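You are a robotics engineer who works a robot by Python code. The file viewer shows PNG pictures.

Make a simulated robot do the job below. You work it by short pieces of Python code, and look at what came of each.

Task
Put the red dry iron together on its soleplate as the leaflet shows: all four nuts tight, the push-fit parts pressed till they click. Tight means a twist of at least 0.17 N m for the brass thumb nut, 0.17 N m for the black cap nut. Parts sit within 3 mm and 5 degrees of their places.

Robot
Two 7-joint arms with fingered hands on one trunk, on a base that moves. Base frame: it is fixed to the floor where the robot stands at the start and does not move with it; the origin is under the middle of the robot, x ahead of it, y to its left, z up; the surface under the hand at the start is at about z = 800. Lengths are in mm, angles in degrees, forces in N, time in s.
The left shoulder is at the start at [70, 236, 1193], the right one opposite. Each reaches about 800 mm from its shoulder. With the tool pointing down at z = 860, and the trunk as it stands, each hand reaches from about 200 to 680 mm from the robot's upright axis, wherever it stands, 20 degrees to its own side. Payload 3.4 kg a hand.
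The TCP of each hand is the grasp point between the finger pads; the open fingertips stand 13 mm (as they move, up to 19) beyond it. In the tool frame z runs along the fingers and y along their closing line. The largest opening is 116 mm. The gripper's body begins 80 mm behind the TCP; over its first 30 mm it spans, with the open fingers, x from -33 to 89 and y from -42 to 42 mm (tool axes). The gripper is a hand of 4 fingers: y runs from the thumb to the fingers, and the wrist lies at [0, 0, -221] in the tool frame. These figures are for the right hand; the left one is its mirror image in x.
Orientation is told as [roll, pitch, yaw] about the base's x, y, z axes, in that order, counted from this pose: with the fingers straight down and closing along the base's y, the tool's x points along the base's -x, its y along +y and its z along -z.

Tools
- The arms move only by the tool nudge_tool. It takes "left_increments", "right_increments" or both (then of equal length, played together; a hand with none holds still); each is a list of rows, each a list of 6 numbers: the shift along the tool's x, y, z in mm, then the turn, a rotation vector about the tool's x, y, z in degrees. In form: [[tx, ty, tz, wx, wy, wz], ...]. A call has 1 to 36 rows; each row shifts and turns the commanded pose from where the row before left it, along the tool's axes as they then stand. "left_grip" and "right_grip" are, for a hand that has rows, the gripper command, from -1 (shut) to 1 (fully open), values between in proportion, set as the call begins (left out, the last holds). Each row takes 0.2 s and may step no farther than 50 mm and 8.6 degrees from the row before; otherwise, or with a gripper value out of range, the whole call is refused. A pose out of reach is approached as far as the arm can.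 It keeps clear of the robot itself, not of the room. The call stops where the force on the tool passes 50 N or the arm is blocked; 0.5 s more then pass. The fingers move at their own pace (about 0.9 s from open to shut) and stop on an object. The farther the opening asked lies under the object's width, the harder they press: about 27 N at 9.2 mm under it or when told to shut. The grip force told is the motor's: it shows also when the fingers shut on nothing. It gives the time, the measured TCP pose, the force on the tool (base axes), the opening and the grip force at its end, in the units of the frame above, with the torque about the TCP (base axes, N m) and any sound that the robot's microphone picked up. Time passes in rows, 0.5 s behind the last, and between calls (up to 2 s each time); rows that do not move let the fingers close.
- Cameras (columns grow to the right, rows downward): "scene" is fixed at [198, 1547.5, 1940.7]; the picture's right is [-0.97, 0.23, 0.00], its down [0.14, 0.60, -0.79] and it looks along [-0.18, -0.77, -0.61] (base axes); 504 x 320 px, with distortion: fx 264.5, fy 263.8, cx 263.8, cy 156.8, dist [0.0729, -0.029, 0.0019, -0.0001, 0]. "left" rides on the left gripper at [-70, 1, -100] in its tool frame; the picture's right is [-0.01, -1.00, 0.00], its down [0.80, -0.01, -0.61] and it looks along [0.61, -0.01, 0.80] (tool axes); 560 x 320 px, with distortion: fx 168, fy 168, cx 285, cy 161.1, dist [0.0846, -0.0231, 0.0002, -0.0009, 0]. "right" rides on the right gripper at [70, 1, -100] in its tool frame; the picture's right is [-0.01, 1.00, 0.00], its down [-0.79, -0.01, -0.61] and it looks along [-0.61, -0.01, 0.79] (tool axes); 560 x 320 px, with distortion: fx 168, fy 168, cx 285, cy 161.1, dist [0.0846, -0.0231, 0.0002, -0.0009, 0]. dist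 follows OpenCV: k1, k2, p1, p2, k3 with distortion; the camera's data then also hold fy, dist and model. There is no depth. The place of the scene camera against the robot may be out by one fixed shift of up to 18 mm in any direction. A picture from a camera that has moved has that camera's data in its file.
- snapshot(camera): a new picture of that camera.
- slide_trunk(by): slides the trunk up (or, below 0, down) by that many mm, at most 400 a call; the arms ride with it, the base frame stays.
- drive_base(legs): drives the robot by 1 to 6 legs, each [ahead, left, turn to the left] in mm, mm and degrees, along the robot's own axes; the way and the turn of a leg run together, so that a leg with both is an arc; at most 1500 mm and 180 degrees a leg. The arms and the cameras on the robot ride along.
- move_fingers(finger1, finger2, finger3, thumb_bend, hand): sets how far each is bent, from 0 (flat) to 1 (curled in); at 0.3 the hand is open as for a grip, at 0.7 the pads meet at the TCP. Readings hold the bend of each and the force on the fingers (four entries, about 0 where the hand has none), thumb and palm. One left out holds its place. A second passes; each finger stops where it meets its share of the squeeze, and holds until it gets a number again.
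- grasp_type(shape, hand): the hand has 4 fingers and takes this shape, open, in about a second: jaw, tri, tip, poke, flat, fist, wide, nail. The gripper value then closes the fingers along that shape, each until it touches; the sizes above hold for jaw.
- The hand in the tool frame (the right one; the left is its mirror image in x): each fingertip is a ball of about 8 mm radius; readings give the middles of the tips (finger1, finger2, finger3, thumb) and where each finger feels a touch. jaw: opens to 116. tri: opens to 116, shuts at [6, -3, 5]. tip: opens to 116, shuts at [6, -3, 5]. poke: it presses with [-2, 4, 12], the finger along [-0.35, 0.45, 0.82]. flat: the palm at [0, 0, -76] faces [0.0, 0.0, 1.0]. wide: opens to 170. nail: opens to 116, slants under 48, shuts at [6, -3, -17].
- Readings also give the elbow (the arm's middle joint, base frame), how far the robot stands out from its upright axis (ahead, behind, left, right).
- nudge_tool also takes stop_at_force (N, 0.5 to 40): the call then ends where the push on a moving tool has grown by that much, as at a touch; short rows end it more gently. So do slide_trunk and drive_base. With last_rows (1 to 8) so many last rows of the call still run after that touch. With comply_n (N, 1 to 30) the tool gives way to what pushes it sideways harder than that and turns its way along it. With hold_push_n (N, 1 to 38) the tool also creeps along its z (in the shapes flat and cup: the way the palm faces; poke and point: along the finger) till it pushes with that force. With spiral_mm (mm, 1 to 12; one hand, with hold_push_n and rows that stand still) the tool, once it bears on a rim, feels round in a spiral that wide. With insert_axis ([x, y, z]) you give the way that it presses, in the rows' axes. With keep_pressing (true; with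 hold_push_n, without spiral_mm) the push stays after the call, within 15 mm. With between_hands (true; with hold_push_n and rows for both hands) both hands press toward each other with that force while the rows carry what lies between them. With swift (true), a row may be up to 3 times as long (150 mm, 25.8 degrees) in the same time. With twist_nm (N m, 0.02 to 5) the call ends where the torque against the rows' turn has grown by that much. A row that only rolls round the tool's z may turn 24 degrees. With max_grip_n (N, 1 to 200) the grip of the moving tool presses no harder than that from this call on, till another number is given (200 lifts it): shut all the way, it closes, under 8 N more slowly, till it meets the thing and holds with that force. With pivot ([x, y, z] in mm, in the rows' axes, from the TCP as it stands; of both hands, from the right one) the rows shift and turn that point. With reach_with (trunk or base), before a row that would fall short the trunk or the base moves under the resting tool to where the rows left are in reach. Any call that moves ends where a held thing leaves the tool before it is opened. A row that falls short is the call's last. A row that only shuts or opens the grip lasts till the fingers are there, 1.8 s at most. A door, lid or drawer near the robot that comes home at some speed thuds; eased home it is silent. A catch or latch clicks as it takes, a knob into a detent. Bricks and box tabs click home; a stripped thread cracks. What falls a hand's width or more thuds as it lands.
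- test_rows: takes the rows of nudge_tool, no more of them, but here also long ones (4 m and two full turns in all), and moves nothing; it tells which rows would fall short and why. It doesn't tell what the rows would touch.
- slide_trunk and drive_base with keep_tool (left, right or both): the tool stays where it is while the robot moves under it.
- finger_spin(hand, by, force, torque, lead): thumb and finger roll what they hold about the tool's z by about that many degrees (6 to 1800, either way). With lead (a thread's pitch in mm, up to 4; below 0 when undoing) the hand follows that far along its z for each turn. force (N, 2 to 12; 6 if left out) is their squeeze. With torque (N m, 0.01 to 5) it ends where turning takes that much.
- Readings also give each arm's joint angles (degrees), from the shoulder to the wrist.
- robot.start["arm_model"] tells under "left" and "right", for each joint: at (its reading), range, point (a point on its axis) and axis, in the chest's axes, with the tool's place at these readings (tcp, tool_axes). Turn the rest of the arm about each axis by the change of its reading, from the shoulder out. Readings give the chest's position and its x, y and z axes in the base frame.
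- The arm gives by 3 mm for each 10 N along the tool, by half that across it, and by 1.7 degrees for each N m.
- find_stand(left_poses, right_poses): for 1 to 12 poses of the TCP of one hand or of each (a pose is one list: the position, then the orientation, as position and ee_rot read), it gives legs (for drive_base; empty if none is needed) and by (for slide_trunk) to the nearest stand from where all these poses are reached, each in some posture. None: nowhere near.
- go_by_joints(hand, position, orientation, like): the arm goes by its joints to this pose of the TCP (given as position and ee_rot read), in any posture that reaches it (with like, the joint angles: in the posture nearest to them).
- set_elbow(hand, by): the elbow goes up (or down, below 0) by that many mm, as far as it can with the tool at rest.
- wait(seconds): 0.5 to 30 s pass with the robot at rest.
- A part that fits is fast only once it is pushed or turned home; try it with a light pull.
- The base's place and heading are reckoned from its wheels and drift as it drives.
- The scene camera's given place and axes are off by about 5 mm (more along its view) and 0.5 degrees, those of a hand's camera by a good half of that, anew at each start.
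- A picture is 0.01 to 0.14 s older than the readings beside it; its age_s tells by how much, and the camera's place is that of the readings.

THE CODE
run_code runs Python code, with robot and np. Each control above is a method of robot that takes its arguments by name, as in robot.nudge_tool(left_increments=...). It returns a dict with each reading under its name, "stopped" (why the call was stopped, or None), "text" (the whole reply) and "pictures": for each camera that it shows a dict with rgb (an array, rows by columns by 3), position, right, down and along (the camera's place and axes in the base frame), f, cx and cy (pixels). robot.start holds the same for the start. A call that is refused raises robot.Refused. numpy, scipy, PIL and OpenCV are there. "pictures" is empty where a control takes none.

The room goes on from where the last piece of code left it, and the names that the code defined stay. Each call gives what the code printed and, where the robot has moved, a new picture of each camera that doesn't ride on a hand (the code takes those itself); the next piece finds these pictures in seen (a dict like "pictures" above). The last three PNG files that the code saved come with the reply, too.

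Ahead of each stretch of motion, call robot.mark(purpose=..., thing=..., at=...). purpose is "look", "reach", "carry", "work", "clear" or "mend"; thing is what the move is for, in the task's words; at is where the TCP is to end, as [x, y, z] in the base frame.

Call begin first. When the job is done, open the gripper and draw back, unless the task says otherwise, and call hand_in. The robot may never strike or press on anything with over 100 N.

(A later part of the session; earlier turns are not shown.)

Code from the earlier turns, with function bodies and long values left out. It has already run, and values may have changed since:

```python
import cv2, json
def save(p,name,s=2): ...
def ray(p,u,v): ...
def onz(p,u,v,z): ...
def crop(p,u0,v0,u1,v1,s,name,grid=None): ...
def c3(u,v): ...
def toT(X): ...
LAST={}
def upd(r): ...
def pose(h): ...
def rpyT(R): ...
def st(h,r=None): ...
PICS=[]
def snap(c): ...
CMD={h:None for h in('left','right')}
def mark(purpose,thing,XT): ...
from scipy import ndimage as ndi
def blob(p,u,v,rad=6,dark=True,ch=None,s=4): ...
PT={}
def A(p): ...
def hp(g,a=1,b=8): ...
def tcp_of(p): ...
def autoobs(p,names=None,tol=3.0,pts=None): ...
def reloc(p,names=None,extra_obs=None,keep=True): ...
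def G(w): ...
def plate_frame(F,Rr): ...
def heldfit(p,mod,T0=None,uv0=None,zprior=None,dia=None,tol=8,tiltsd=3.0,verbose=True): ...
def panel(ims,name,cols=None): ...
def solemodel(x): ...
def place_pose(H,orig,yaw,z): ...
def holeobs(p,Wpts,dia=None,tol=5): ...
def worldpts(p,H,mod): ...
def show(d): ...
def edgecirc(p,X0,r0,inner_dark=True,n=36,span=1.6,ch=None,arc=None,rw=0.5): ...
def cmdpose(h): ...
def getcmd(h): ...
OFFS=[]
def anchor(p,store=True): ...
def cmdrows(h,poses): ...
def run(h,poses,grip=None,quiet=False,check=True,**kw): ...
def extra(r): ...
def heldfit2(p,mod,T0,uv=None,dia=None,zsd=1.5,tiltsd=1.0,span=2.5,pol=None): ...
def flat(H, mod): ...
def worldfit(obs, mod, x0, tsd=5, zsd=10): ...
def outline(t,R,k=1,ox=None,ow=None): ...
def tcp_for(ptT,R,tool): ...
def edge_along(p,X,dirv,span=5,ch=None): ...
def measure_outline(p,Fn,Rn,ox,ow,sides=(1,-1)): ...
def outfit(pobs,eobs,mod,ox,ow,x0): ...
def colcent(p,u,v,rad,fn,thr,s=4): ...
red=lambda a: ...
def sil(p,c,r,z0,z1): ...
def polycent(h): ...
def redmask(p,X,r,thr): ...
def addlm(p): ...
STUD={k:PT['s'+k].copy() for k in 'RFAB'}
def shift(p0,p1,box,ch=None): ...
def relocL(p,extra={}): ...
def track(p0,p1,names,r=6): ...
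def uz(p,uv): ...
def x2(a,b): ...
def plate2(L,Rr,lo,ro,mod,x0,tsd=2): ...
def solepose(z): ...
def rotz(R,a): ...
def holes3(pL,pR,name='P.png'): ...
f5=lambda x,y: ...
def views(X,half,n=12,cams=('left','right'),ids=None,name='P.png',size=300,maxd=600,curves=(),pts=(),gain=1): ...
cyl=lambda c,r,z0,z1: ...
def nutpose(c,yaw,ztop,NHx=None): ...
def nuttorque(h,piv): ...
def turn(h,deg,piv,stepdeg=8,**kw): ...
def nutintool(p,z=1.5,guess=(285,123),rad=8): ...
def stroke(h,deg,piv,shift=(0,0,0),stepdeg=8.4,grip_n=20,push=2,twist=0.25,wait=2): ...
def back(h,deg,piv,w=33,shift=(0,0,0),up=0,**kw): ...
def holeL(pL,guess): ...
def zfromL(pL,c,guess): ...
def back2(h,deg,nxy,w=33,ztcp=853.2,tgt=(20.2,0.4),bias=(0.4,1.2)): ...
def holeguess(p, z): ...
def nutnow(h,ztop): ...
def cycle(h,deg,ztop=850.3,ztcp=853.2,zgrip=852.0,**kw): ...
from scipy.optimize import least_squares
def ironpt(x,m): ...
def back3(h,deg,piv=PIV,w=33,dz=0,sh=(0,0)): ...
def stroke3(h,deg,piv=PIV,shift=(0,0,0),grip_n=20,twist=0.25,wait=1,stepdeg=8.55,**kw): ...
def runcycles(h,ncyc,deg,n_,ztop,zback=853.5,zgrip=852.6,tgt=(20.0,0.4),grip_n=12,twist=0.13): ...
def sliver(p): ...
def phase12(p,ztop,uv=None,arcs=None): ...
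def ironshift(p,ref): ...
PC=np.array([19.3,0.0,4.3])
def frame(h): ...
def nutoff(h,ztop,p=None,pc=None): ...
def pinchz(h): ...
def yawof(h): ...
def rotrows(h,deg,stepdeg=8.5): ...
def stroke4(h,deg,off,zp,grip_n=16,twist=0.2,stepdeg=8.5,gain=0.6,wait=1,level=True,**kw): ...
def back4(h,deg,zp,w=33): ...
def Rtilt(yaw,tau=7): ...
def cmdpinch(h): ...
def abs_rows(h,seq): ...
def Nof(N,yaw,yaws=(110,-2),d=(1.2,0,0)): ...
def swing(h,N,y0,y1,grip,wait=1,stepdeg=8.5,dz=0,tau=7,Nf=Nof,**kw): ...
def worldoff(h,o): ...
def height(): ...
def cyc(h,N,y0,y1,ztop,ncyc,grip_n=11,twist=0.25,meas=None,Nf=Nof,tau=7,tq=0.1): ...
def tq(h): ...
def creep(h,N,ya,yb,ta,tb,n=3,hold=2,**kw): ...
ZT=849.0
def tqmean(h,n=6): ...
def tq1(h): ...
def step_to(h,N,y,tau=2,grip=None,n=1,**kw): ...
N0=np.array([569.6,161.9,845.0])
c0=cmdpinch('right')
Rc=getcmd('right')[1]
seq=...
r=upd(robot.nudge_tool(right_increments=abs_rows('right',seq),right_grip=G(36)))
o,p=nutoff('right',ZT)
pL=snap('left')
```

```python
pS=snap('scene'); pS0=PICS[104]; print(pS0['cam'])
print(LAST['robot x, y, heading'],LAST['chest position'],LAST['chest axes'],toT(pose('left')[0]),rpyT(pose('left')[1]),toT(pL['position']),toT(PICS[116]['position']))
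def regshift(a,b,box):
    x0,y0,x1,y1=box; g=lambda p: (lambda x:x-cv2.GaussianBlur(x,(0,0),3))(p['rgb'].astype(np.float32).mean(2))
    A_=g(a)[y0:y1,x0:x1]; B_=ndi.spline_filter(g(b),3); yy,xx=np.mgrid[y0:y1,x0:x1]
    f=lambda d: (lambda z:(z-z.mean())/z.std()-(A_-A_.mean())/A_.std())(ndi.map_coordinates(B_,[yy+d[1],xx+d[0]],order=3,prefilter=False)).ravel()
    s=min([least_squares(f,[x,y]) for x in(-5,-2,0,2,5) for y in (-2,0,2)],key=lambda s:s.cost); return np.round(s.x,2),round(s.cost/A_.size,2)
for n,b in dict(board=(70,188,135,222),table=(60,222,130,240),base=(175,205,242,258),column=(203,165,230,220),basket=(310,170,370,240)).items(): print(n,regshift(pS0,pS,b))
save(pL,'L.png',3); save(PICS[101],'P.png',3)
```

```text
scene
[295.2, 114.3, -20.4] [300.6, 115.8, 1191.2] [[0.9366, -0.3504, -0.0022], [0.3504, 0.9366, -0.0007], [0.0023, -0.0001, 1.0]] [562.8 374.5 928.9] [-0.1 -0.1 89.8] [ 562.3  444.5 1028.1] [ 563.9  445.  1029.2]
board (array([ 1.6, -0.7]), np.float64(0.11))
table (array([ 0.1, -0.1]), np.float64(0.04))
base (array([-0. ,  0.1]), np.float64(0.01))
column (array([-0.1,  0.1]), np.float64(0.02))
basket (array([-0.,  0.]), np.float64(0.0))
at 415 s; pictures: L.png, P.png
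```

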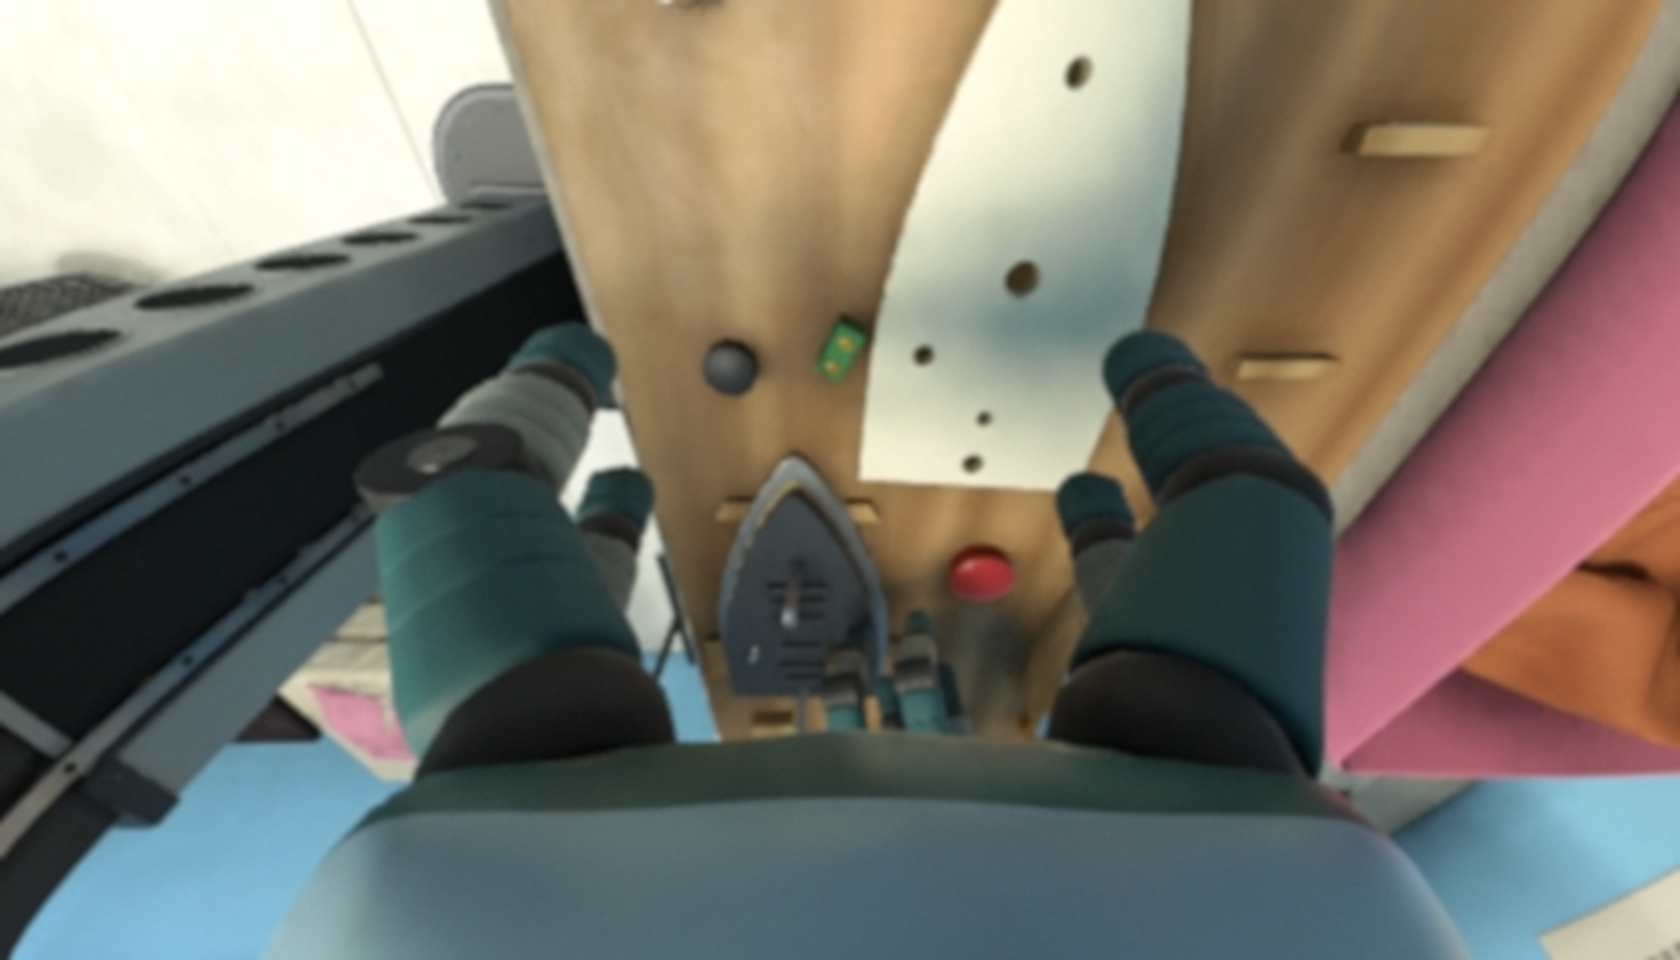

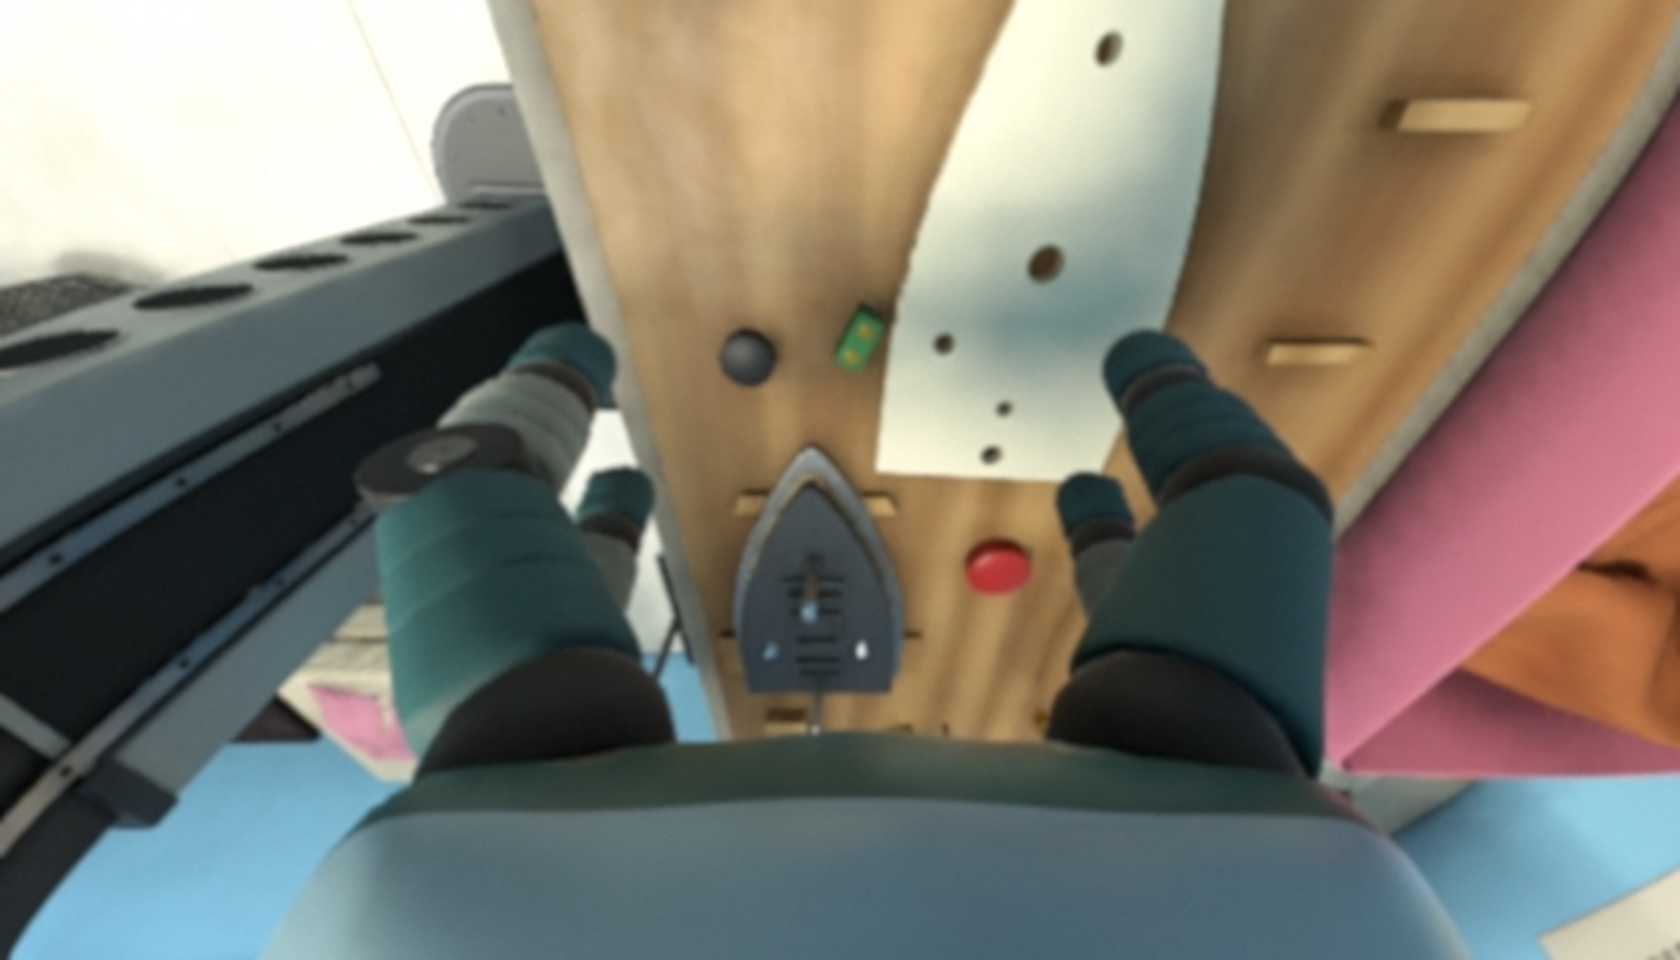

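```python
p0=PICS[101]; relocL(p0); q0=A(p0)
for n,b in dict(tub=(440,215,520,270),column=(20,60,170,130),edge=(160,0,185,60)).items(): print(n,regshift(p0,pL,b))
old={'tF':(1108,48),'tC':(1046,263),'tL':(944,343),'tR':(1004,408),'tHR':(991,455)}
new={'tF':(1078,72),'tC':(1022,278),'tL':(924,355),'tR':(984,418),'tHR':(972,463)}
Pa=[];Pb=[]
for n in old:
    rad={'tF':9,'tC':10}.get(n,5.5)
    a=toT(onz(q0,*blob(p0,*c3(*old[n]),rad),830.3)); b=toT(onz(q0,*blob(pL,*c3(*new[n]),rad),830.3)); Pa.append(a);Pb.append(b); print(n,a,b,b-a)
a=toT(onz(q0,*blob(p0,*c3(748,357),14),826)); b=toT(onz(q0,*blob(pL,*c3(731,367),14),826)); Pa.append(a);Pb.append(b); print('cap',a,b,b-a)
fn=lambda a:(a[...,0]-a[...,1])/(a.sum(2)+1)
a=toT(onz(q0,*colcent(p0,*c3(999,567),16,fn,0.27),819)); b=toT(onz(q0,*colcent(pL,*c3(982,573),16,fn,0.27),819)); Pa.append(a);Pb.append(b); print('dial',a,b,b-a)
Pa=np.array(Pa);Pb=np.array(Pb)
def rig(x,X):
    X=np.array(X,float); a=np.radians(x[2]); M=np.array([[np.cos(a),-np.sin(a)],[np.sin(a),np.cos(a)]]); Y=X.copy(); Y[...,:2]=(X[...,:2]-[600,250])@M.T+[600,250]+x[:2]; return Y
s=least_squares(lambda x:(rig(x,Pa)-Pb)[:,:2].ravel(),[0,0,0]); print(np.round(s.x,2).tolist(),np.round(s.fun,1))
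BX=s.x
pR=PICS[pL['id']-1]; print(pR['cam'])
for n,uv,z in [('cC',(711,757),852.9),('cF',(849,781),853.4)]:
    print(n,toT(onz(A(pR),*blob(pR,*c3(*uv),7 if n=='cC' else 5),z)),rig(BX,PT[n]))
print('nutB',toT(onz(A(pR),*blob(pR,*c3(854,286),4.5,dark=False),845.3)),rig(BX,[568.4,162,845]))
```

```text
reloc 101 [ 0.2  0.2 -0.1] [0.02, -0.02, 0.03] {'dial': 0.1}
tub (array([-0.,  0.]), np.float64(0.01))
column (array([ 0.3, -0.1]), np.float64(0.01))
edge (array([0.2, 0. ]), np.float64(0.09))
tF [636.6 448.6 830.3] [629.3 443.4 830.3] [-7.3 -5.1  0. ]
tC [633.4 390.7 830.3] [625.9 385.6 830.3] [-7.5 -5.1  0. ]
tL [599.6 361.1 830.3] [591.7 356.2 830.3] [-7.8 -4.9  0. ]
tR [629.9 331.3 830.3] [621.8 326.2 830.3] [-8. -5.  0.]
tHR [628.2 306.6 830.3] [620.2 301.4 830.3] [-8.  -5.2  0. ]
cap [520.5 352.4 826. ] [512.9 348.1 826. ] [-7.6 -4.2  0. ]
dial [649.3 218.5 819. ] [639.9 214.2 819. ] [-9.3 -4.3  0. ]
[-8.68, -4.73, -0.45] [ 0.1  0.1 -0.1  0.1  0.   0.2 -0.   0.1 -0.2  0.2 -0.3  0.1  0.4 -0.8]
right
cC [748.7 167.  852.9] [746.1 166.6 852.9]
cF [748.8 225.9 853.4] [747.2 225.2 853.4]
nutB [557.5 156.8 845.3] [559.  157.5 845. ]
at 415 s; pictures: none, as the robot has not moved
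```

```python
PT0={k:v.copy() for k,v in PT.items()}; STUD0={k:v.copy() for k,v in STUD.items()}
for k in PT: PT[k]=rig(BX,PT0[k])
for k in STUD: STUD[k]=rig(BX,STUD0[k])
OFFS_old=list(OFFS)
print([float(x) for x in phase12(pR,ZT,uv=blob(pR,*c3(854,288),9))])
uv=blob(pR,*c3(854,286),4.5,dark=False); Xn=onz(A(pR),*uv,845.3); t,R=tcp_of(pR); d=toT(Xn-(t+R@PC)); c0=cmdpinch('right'); tt,RR=pose('right'); print(d,c0,toT(tt+RR@PC))
N0=np.array([*(toT(tt+RR@PC)[:2]+d[:2]),846.0]); print(N0)
mark('reach','brass thumb nut',N0+[17,8,4.3])
seq=[((c0+N0)/2*[1,1,0]+[0,0,851],Rtilt(23,0)),(N0+[0,0,3],Rtilt(25,0)),(N0+[0,0,0.5],Rtilt(25,0)),(N0+[0,0,0.5],Rtilt(25,0))]
r=upd(robot.nudge_tool(right_increments=abs_rows('right',seq),right_grip=G(31))); CMD['right']=None; st('right'); extra(r)
o,p=nutoff('right',ZT); print(o,[float(x) for x in phase12(p,ZT,uv=p['uvn'])],pinchz('right')); crop(p,220,70,350,190,8,'R.png',10)
```

```text
[21.0, 12.4, 21.4, 0.12]
[-16.1  -6.2  -4.4] [573.9 164.1 850.5] [573.4 164.1 848. ]
[557.2 157.9 846. ]
right t 416.6 T [574.5 166.6 853.2] rpyT [ 0.   0.1 25. ] F [ 0.1 -0.4  3.9] Tq [0.04, 0.1, 0.0] w 30.0 ff 0.0 [4.2, 0.0, 0.0, 0.1, 0.0, 0.0] q [43.0, 26.0, -68.0, 118.0, -128.0, 106.0, 144.0] stopped None
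[-1.8 -1.4 -1. ] [24.9, 13.6, 18.7, 0.15] 848.9336913867347
at 417 s; pictures: scene, R.png
```

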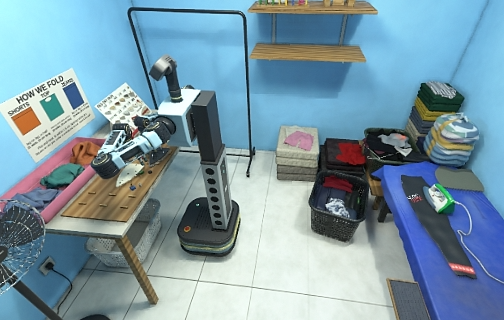

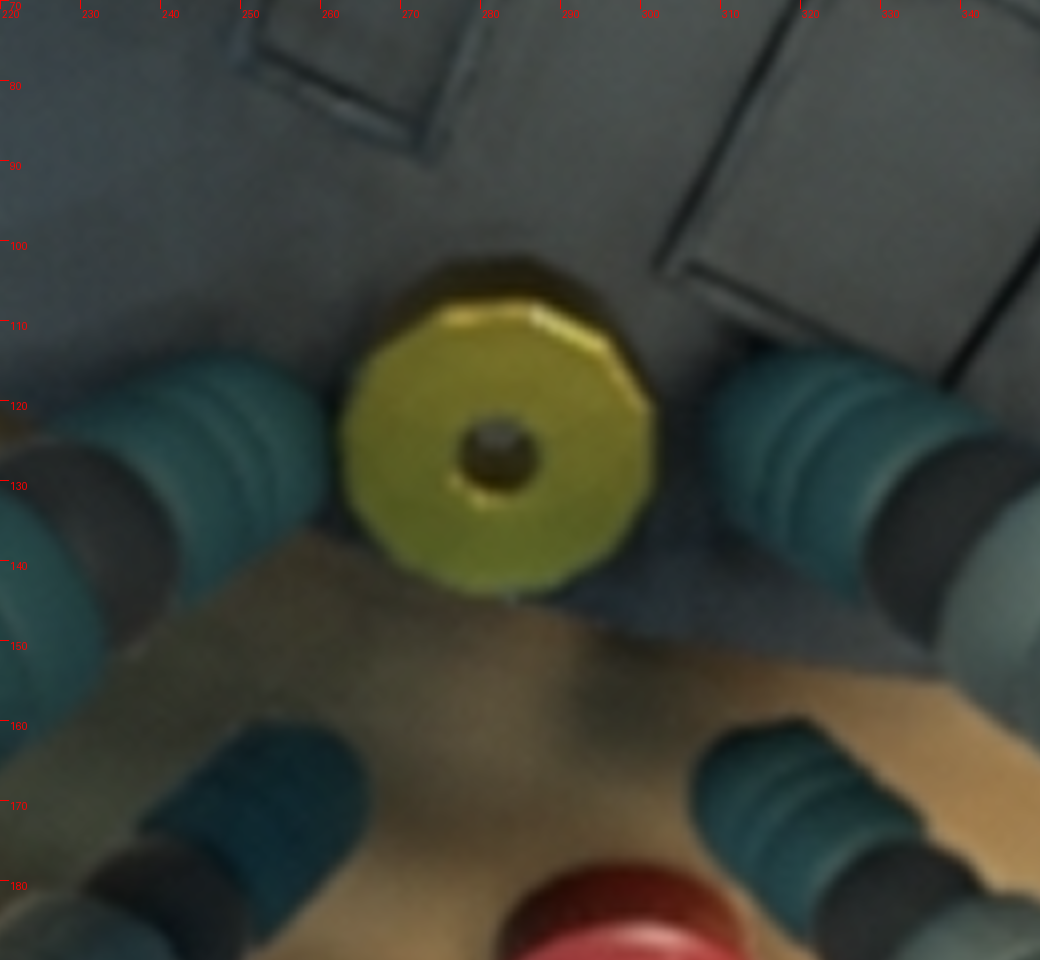

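```python
N0[:2]+=0.75*worldoff('right',o-[-0.3,0.4,0])[:2]; N0[2]=845.8
mark('work','brass thumb nut',N0+[19,-1,4.3])
r=upd(robot.nudge_tool(right_increments=abs_rows('right',[(N0,Rtilt(25,0))]*3),right_grip=-1,max_grip_n=9)); CMD['right']=None; st('right'); extra(r)
o,p=nutoff('right',ZT); print(o,[float(x) for x in phase12(p,ZT,uv=p['uvn'])],pinchz('right'),LAST['right_touch'],LAST['right_fingertips']); crop(p,220,70,350,190,8,'R.png',10)
```

```text
right t 417.9 T [575.5 164.9 849.2] rpyT [-0.1  0.1 24.8] F [-0.6  0.6  0.5] Tq [0.03, -0.02, 0.01] w 16.3 ff 0.1 [0.8, 0.0, 0.1, 0.1, 0.0, 0.0] q [43.0, 26.0, -68.0, 118.0, -129.0, 105.0, 143.0] stopped None
[-1.6  1.3 -3.2] [24.8, 13.1, 18.3, 0.15] 844.9336979359977 [[19.9, 16.7, 6.7], None, None, None] [[18.8, 20.2, 4.7], [-19.3, 9.1, 4.9], [-19.5, -8.0, 5.7], [18.0, -21.2, 5.0]]
at 418 s; pictures: scene, R.png
```

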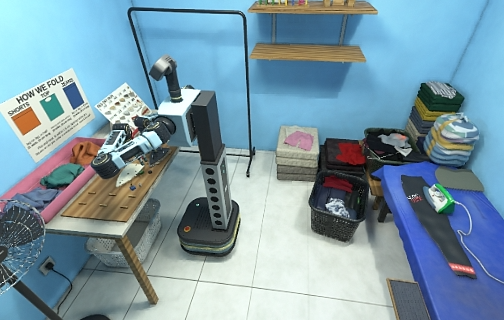

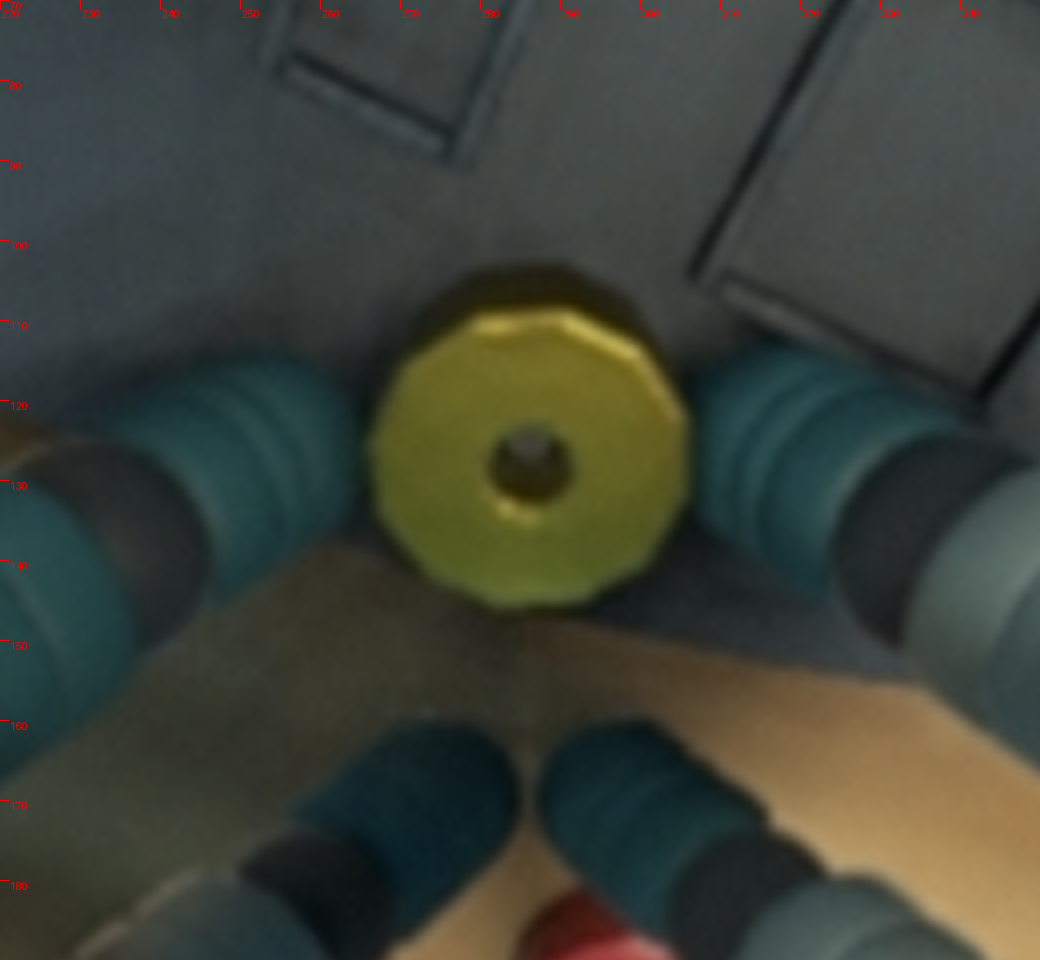

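```python
N0[:2]+=0.65*worldoff('right',o-[-0.3,0.5,0])[:2]
T,p=step_to('right',N0,25,tau=0,grip=-1,n=4,max_grip_n=200); crop(p,220,70,350,190,8,'R.png',10)
```

```text
yaw 24.9 tq -0.032 F [-2.4 -1.3  0.3] ff 23.9 23.7 off [-0.9  0.9 -4.8] phase w/tool 10.5 15.7 tips [18.8, 15.6, 3.9] [18.3, -16.3, 3.1] None
at 420 s; pictures: scene, R.png
```

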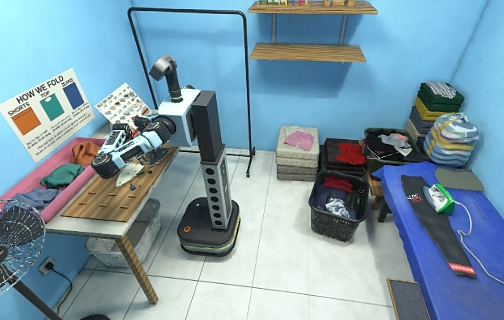

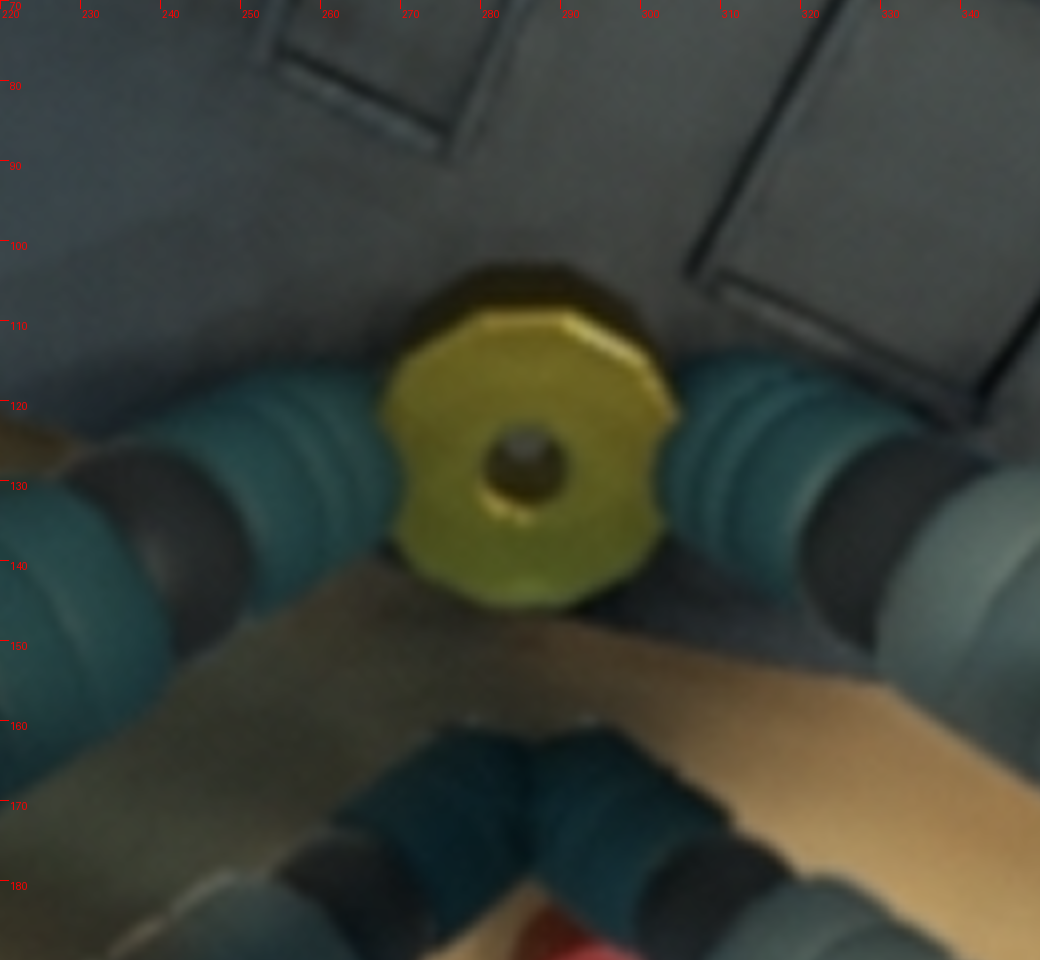

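```python
seq=[(N0,Rtilt(y,0)) for y in np.linspace(25,-5,5)[1:]]
r=upd(robot.nudge_tool(right_increments=abs_rows('right',seq),twist_nm=0.27,stop_at_force=18)); CMD['right']=None; st('right'); extra(r)
print(tq1('right')); o,p=nutoff('right',ZT); print(o,[float(x) for x in phase12(p,ZT,uv=p['uvn'])],LAST['right_fingertips']); crop(p,220,70,350,190,8,'R.png',10)
```

```text
right t 421.2 T [578.5 155.9 848.8] rpyT [ 0.   0.1 -4.8] F [-1.4 -2.5 -0.8] Tq [0.02, -0.02, 0.1] w 14.8 ff 26.8 [23.6, 0.0, 0.0, 0.0, 26.0, 0.0] q [38.0, 26.0, -63.0, 119.0, -132.0, 108.0, 169.0] stopped None
(0.035, array([-2.1, -2.7, -0.5]))
[-1.3  0.7 -4.5] [-4.9, 11.5, 16.4, 0.11] [[18.8, 15.6, 3.9], [-19.0, 4.7, 3.1], [-18.8, -3.8, 4.1], [18.3, -16.3, 3.1]]
at 422 s; pictures: scene, R.png
```

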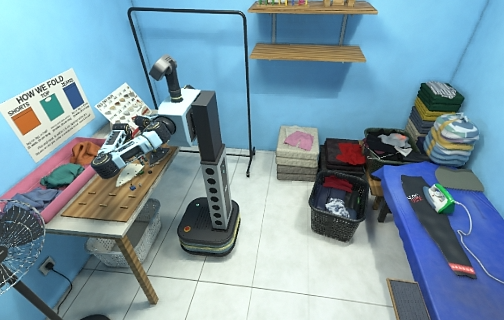

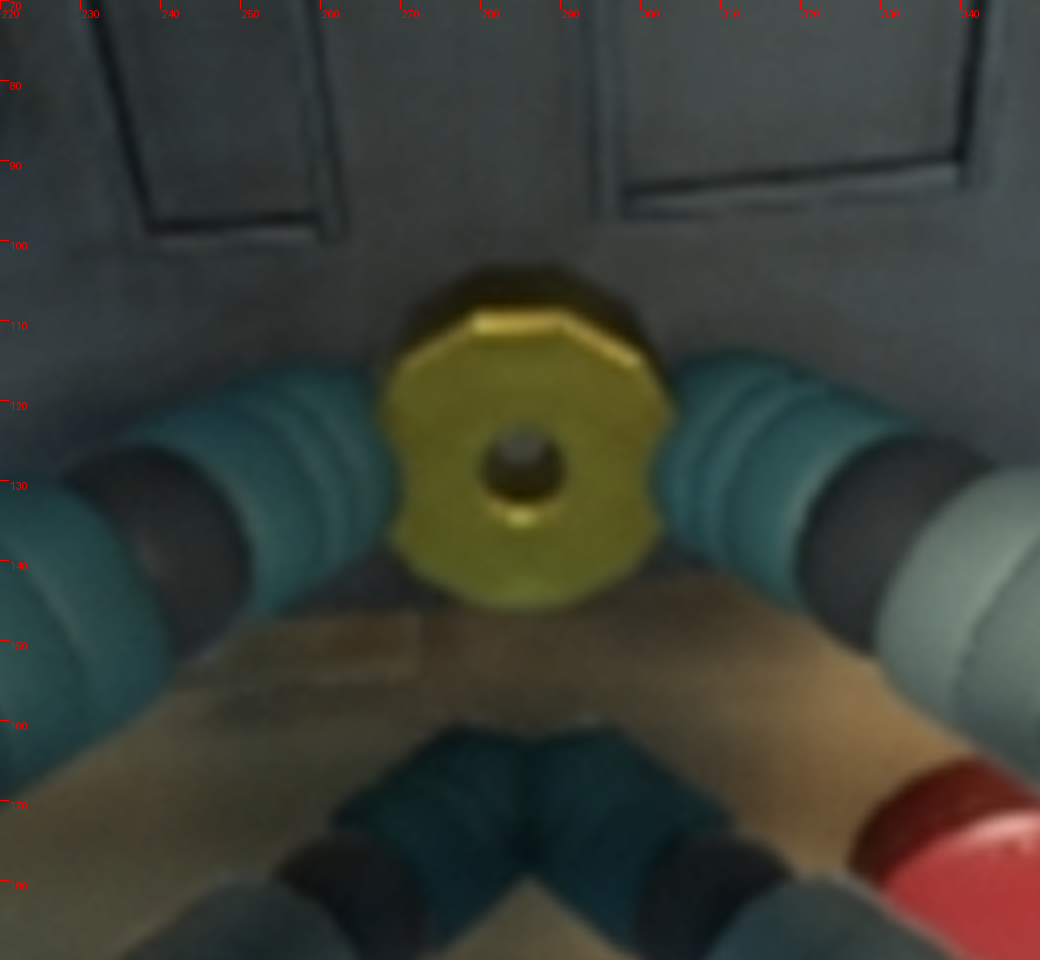

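```python
N1=N0.copy(); N1[:2]+=worldoff('right',np.array([-0.5,0.0,0]))[:2]
for y in (-9.5,-12,-14,-15.7):
    T,p=step_to('right',N1,y,tau=0)
    if abs(LAST['right_mean force'][0])>8: break
```

```text
yaw -9.5 tq 0.024 F [-3.8 -1.2  0.3] ff 23.9 25.7 off [-1.1  0.6 -4.3] phase w/tool 5.9 15.4 tips [18.8, 15.6, 3.9] [18.3, -16.3, 3.1] None
yaw -12.2 tq 0.014 F [-2.6 -0.8 -0.2] ff 24.1 25.1 off [-1.6  0.6 -3.3] phase w/tool 3.9 16.0 tips [18.8, 15.6, 3.9] [18.3, -16.3, 3.1] None
yaw -13.8 tq 0.045 F [-2.2  0.3 -0.5] ff 24.3 24.2 off [-1.2  0.7 -4.5] phase w/tool 1.5 15.2 tips [18.8, 15.6, 3.9] [18.3, -16.3, 3.1] None
yaw -15.7 tq 0.001 F [-1.6 -0.   0.2] ff 24.1 24.3 off [-1.5  0.8 -4. ] phase w/tool 29.0 14.7 tips [18.8, 15.6, 3.9] [18.3, -16.3, 3.1] None
at 426 s; pictures: scene
```

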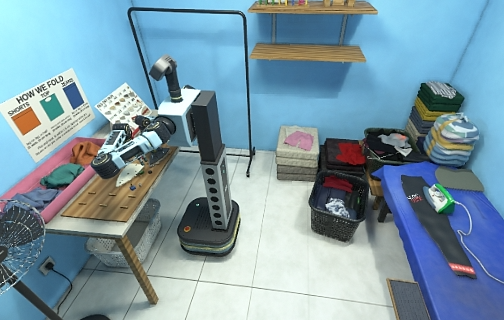

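```python
print([k for k in LAST if not k.startswith(('left_','right_'))])
for k in LAST:
    if any(s in k.lower() for s in('sound','hear','micro','click','crack')): print(k,LAST[k])
# stud tip in the hole, comparable views
ims=[]
for q in [x for x in PICS[186:] if x['cam']=='right' and 'uvn' in x]:
    u,v=q['uvn']; s=np.arange(-6,4,0.5); prof=ndi.map_coordinates(q['rgb'][...,2].astype(float),[v+s,u+0*s],order=3)
    t,R=tcp_of(q); d=ray(A(q),u,v); ang=np.degrees(np.arccos(-d[2]))
    print(q['id'],'yaw',round(rpyT(R)[2]),'ang',round(ang,1),np.round(prof).astype(int).tolist())
```

```text
['stopped', 'clock', 'trunk travel left (down, up)', 'robot x, y, heading', 'stands out', 'chest position', 'chest axes', 'arm_model', "right joints allow a turn about the tool's z of", "left joints allow a turn about the tool's z of", 'left hand out of reach, approached as far as the arm can', 'stopped in row 4 (left hand)', 'stopped in row 9 (left hand)', 'stopped in row 6 (left hand)', 'stopped in row 5 (left hand)', 'stopped in row 11 (left hand)', 'stopped in row 3 (left hand)', 'the left tool went since the first touch', 'stopped in row 10 (right hand)', 'stopped in row 4 (right hand)', 'fingers rolled', 'strokes', 'stopped in row 6 (right hand)', 'stopped in row 9 (right hand)', 'stopped in row 8 (right hand)']
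187 yaw 0 ang 31.6 [42, 44, 45, 47, 48, 51, 52, 47, 35, 21, 12, 7, 6, 6, 3, 1, -1, 1, 7, 22]
188 yaw 17 ang 32.7 [50, 48, 44, 39, 37, 38, 38, 34, 26, 18, 11, 6, 3, 3, 3, 2, 1, -2, 0, 9]
189 yaw -3 ang 33.2 [46, 49, 49, 44, 37, 33, 32, 30, 26, 20, 14, 10, 7, 4, 2, 2, 0, -2, -1, 6]
190 yaw -7 ang 31.3 [48, 50, 50, 50, 51, 53, 53, 51, 44, 33, 22, 13, 8, 6, 4, 1, -1, -2, 4, 17]
191 yaw -11 ang 29.1 [46, 49, 51, 52, 54, 56, 57, 55, 48, 39, 30, 21, 16, 13, 10, 5, 0, -1, 7, 24]
192 yaw -16 ang 26.7 [43, 43, 45, 48, 52, 55, 56, 55, 50, 42, 32, 24, 18, 14, 11, 7, 2, -2, 2, 15]
193 yaw 21 ang 28.6 [51, 52, 51, 51, 53, 57, 58, 54, 44, 33, 23, 16, 12, 10, 8, 5, 1, 0, 3, 15]
194 yaw 21 ang 28.4 [46, 49, 52, 54, 57, 60, 61, 57, 47, 36, 25, 17, 12, 10, 8, 6, 2, 0, 1, 11]
195 yaw 19 ang 28.3 [48, 49, 52, 57, 61, 63, 63, 61, 54, 42, 29, 19, 13, 11, 9, 6, 2, 0, 6, 20]
196 yaw 16 ang 27.0 [44, 47, 51, 54, 56, 58, 58, 56, 49, 38, 27, 18, 13, 11, 9, 6, 2, 0, 4, 17]
197 yaw 14 ang 27.1 [52, 57, 61, 65, 68, 70, 70, 66, 57, 45, 32, 22, 16, 14, 10, 6, 1, 0, 7, 24]
198 yaw 11 ang 26.6 [48, 54, 59, 63, 66, 67, 68, 67, 60, 47, 32, 21, 15, 14, 12, 8, 3, -1, 2, 17]
199 yaw 21 ang 25.8 [44, 46, 50, 55, 58, 61, 62, 61, 54, 42, 29, 21, 16, 14, 11, 8, 3, 0, 4, 17]
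200 yaw 21 ang 25.3 [45, 51, 58, 63, 66, 68, 68, 66, 57, 44, 32, 23, 17, 14, 11, 7, 3, 0, 3, 13]
201 yaw 21 ang 24.3 [23, 22, 23, 26, 30, 35, 36, 38, 42, 48, 54, 59, 60, 59, 58, 57, 58, 60, 62, 65]
202 yaw 21 ang 26.5 [66, 66, 65, 63, 61, 55, 48, 42, 37, 35, 34, 32, 31, 31, 32, 34, 35, 37, 37, 38]
205 yaw 25 ang 26.1 [46, 46, 46, 48, 51, 54, 55, 51, 42, 33, 25, 19, 16, 14, 12, 9, 4, 3, 6, 18]
206 yaw 25 ang 26.5 [42, 42, 44, 46, 50, 52, 53, 49, 43, 35, 28, 21, 16, 14, 14, 12, 8, 4, 4, 11]
207 yaw 25 ang 26.7 [39, 42, 45, 49, 53, 55, 54, 49, 42, 33, 25, 20, 17, 15, 13, 11, 8, 6, 6, 12]
208 yaw -5 ang 26.7 [41, 45, 48, 51, 53, 55, 53, 49, 41, 32, 23, 17, 13, 11, 9, 6, 1, 0, 7, 22]
209 yaw -10 ang 26.4 [40, 42, 45, 49, 54, 56, 56, 52, 46, 38, 29, 22, 16, 13, 11, 8, 5, 1, 4, 18]
210 yaw -12 ang 26.4 [37, 40, 43, 47, 51, 53, 52, 49, 42, 34, 26, 20, 16, 14, 11, 9, 4, 0, 3, 17]
211 yaw -14 ang 26.6 [40, 42, 46, 49, 52, 53, 52, 48, 41, 31, 23, 18, 15, 12, 10, 6, 1, -1, 6, 24]
212 yaw -16 ang 26.7 [41, 46, 49, 52, 55, 56, 55, 50, 41, 31, 23, 17, 14, 12, 10, 7, 2, 0, 9, 27]
at 426 s; pictures: none, as the robot has not moved
```

```python
def tq1(h):
    r=upd(robot.wait(seconds=0.5)); extra(r); t,R=pose(h); r_=R@PC/1000; Fm=np.array(LAST[h+'_mean force']); return round(float((np.array(LAST[h+'_torque'])-np.cross(r_,Fm))[2]),3),toT(Fm)
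print(N0,N1)
NB=np.array([N1[0]+0.2,N1[1]+0.3,848.5])
mark('mend','brass thumb nut',NB+[-6,18,6])
ys=np.linspace(-15.7,108,17)[1:]
seq=[(cmdpinch('right'),getcmd('right')[1])]+[(Nof(NB,y)+[0,0,0.5 if k<14 else 0],Rtilt(y,min(7,2.0*(k+1)))) for k,y in enumerate(ys)]
r=upd(robot.nudge_tool(right_increments=abs_rows('right',seq),right_grip=G(33))); CMD['right']=None; st('right'); extra(r)
o,p=nutoff('right',849.3); print(o,pinchz('right'))
assert np.hypot(*o[:2])<5
NB[:2]+=0.6*worldoff('right',o-[0.3,0.2,0])[:2]
r=swing('right',NB,108,0,-1,wait=2,max_grip_n=11,twist_nm=0.2)
o,pR=nutoff('right',849.3); print(o,[float(x) for x in phase12(pR,ZT,uv=pR['uvn'])],LAST['right_touch']); crop(pR,220,70,350,190,8,'R.png',10)
```

```text
[559.4 157.9 845.8] [559.9 157.9 845.8]
right t 431.1 T [552.8 176.8 854.6] rpyT [  0.   -6.9 108. ] F [ 0.1 -0.5  0.5] Tq [0.01, 0.0, 0.01] w 33.0 ff 0.0 [0.0, 0.0, 0.0, 0.1, 0.1, 0.1] q [51.0, 32.0, -77.0, 123.0, -120.0, 93.0, 66.0] stopped None
[ 0.9  1.  -0.6] 848.0125024401947
STROKE t 435.1 pinch [560.1 158.2 848. ] yaw -0.4 turned 108.4 F [-6.5 -1.2 -0.1] nut torque 0.016 [9.0, 0.0, 0.0, 0.0, 9.6, 0.0] q [34.0, 26.0, -63.0, 124.0, -142.0, 109.0, 164.0] None
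[ 0.8  0.3 -0.9] [-0.2, 14.1, 14.3, 0.14] [[18.0, 11.0, 3.6], None, None, [18.7, -12.3, 3.5]]
at 435 s; pictures: scene, R.png
```

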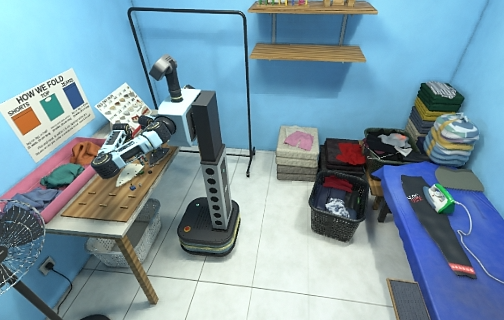

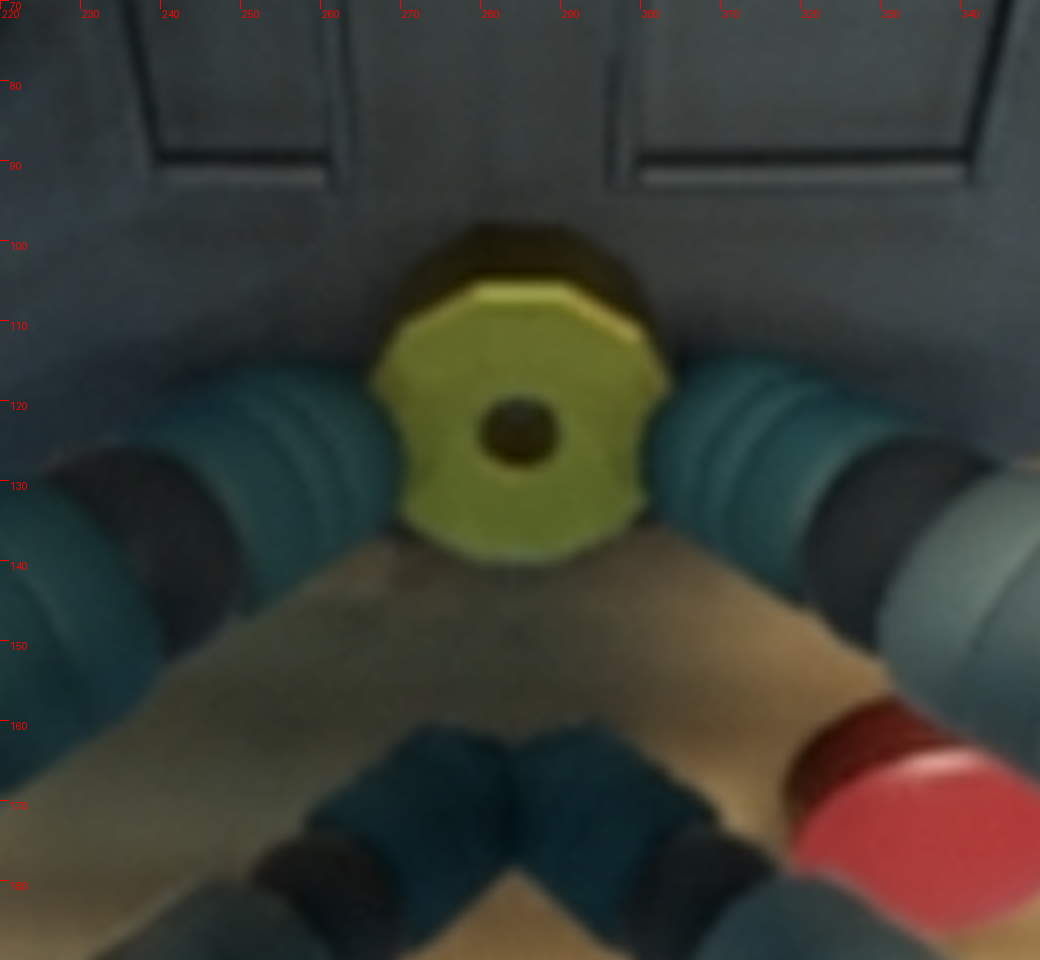

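```python
def height():
    pL=snap('left'); sh,c=regshift2(PICS[116],pL,(260,145,281,163),(-5.5,1.5)); uv=blob(pL,287.4+sh[0]*0.9,222.2+0.6*sh[1],2.6)
    z=852.3-(223.67-(uv[1]-0.6*sh[1]))/0.5; print('   shift',sh,c,np.round(uv,2),'top z',round(z,2)); return pL
def regshift2(a,b,box,g0):
    x0,y0,x1,y1=box; g=lambda p: (lambda x:x-cv2.GaussianBlur(x,(0,0),3))(p['rgb'].astype(np.float32).mean(2))
    A_=g(a)[y0:y1,x0:x1]; B_=ndi.spline_filter(g(b),3); yy,xx=np.mgrid[y0:y1,x0:x1]
    f=lambda d: (lambda z:(z-z.mean())/z.std()-(A_-A_.mean())/A_.std())(ndi.map_coordinates(B_,[yy+d[1],xx+d[0]],order=3,prefilter=False)).ravel()
    s=min([least_squares(f,np.array(g0)+[x,y]) for x in(-1,1) for y in (-2,0,1)],key=lambda s:s.cost); return np.round(s.x,2),round(float(s.cost/A_.size),2)
swing('right',NB,0,108,G(33),wait=0)
o,p=nutoff('right',849.3); print(o); pL=height()
panel([crop(PICS[186],245,185,305,245,12,None,5),crop(pL,239.5,186.5,299.5,246.5,12,None,5)],'L.png'); print(PICS[186]['cam'])
```

```text
back t 439.6 pinch [558.8 157.7 847.9] yaw 108.1 turned -108.5 F [ 0.  -0.1  0.1] nut torque -0.02 [0.0, 0.1, 0.0, 0.0, 0.1, 0.0] q [50.0, 33.0, -76.0, 123.0, -120.0, 93.0, 66.0] None
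[ 2.4  0.6 -2. ]
   shift [-5.6  2.5] 0.03 [282.1 223.6] top z 849.22
left
at 440 s; pictures: scene, L.png
```

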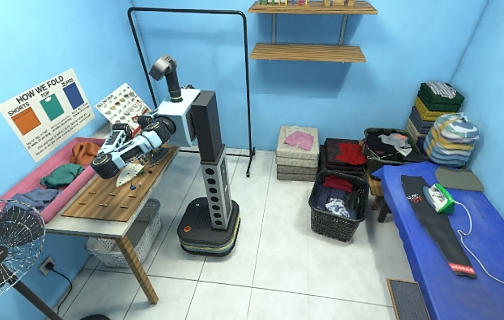

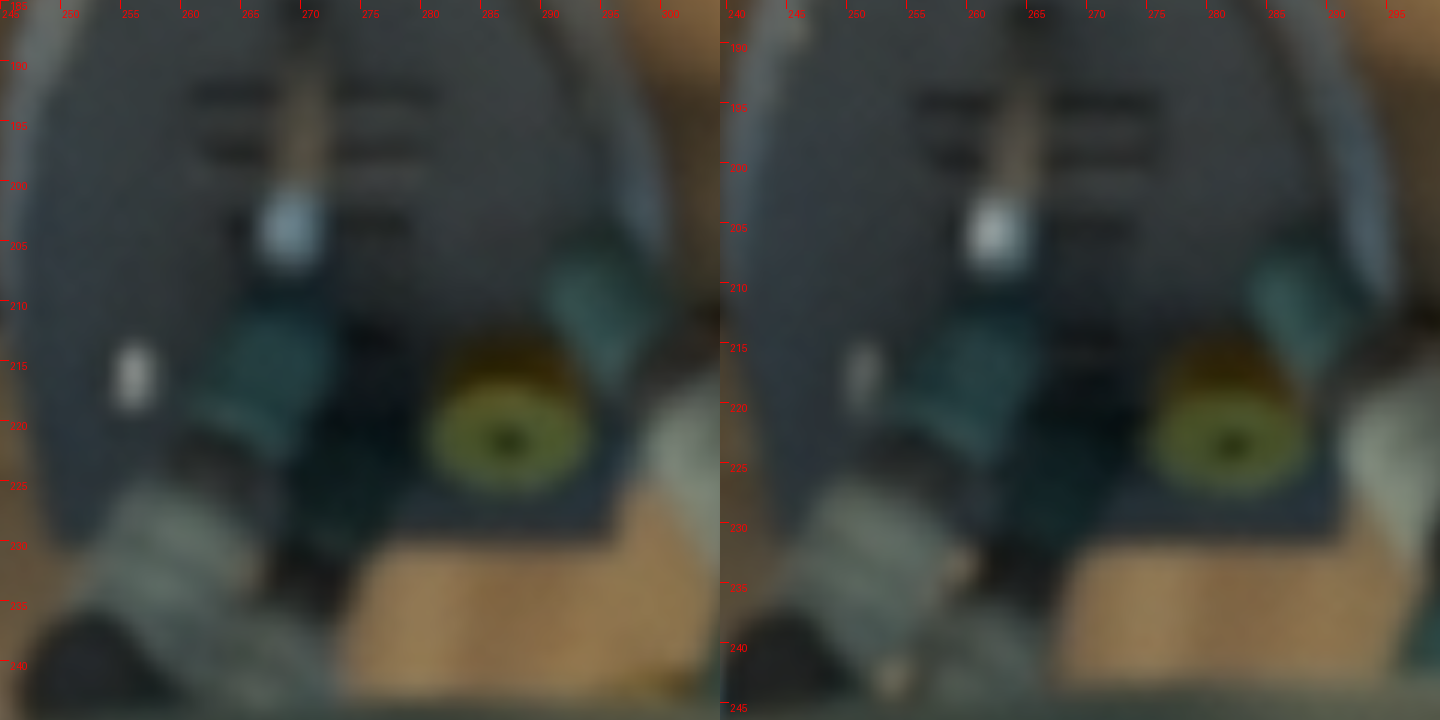

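```python
NB[:2]+=0.6*worldoff('right',o-[0.3,0.2,0])[:2]
ph0=phase12(p,ZT,uv=p['uvn'])
r=swing('right',NB,108,0,-1,wait=2,max_grip_n=11,twist_nm=0.2)
o,pR=nutoff('right',849.3); print(o,[float(x) for x in ph0],[float(x) for x in phase12(pR,ZT,uv=pR['uvn'])],LAST['right_touch']); crop(pR,220,70,350,190,8,'R.png',10)
```

```text
STROKE t 443.4 pinch [560.2 157.4 851.3] yaw -0.2 turned 108.3 F [-2.2  0.1  9. ] nut torque 0.033 [10.4, 0.0, 0.0, 0.1, 10.0, 0.0] q [34.0, 26.0, -63.0, 124.0, -141.0, 109.0, 164.0] None
[ 0.6 -2.6  2.7] [108.1, 12.1, 23.9, 0.1] [-0.2, nan, nan, nan] [[17.6, 10.1, 9.3], None, None, [20.2, -12.3, 10.1]]
at 443 s; pictures: scene, R.png
```

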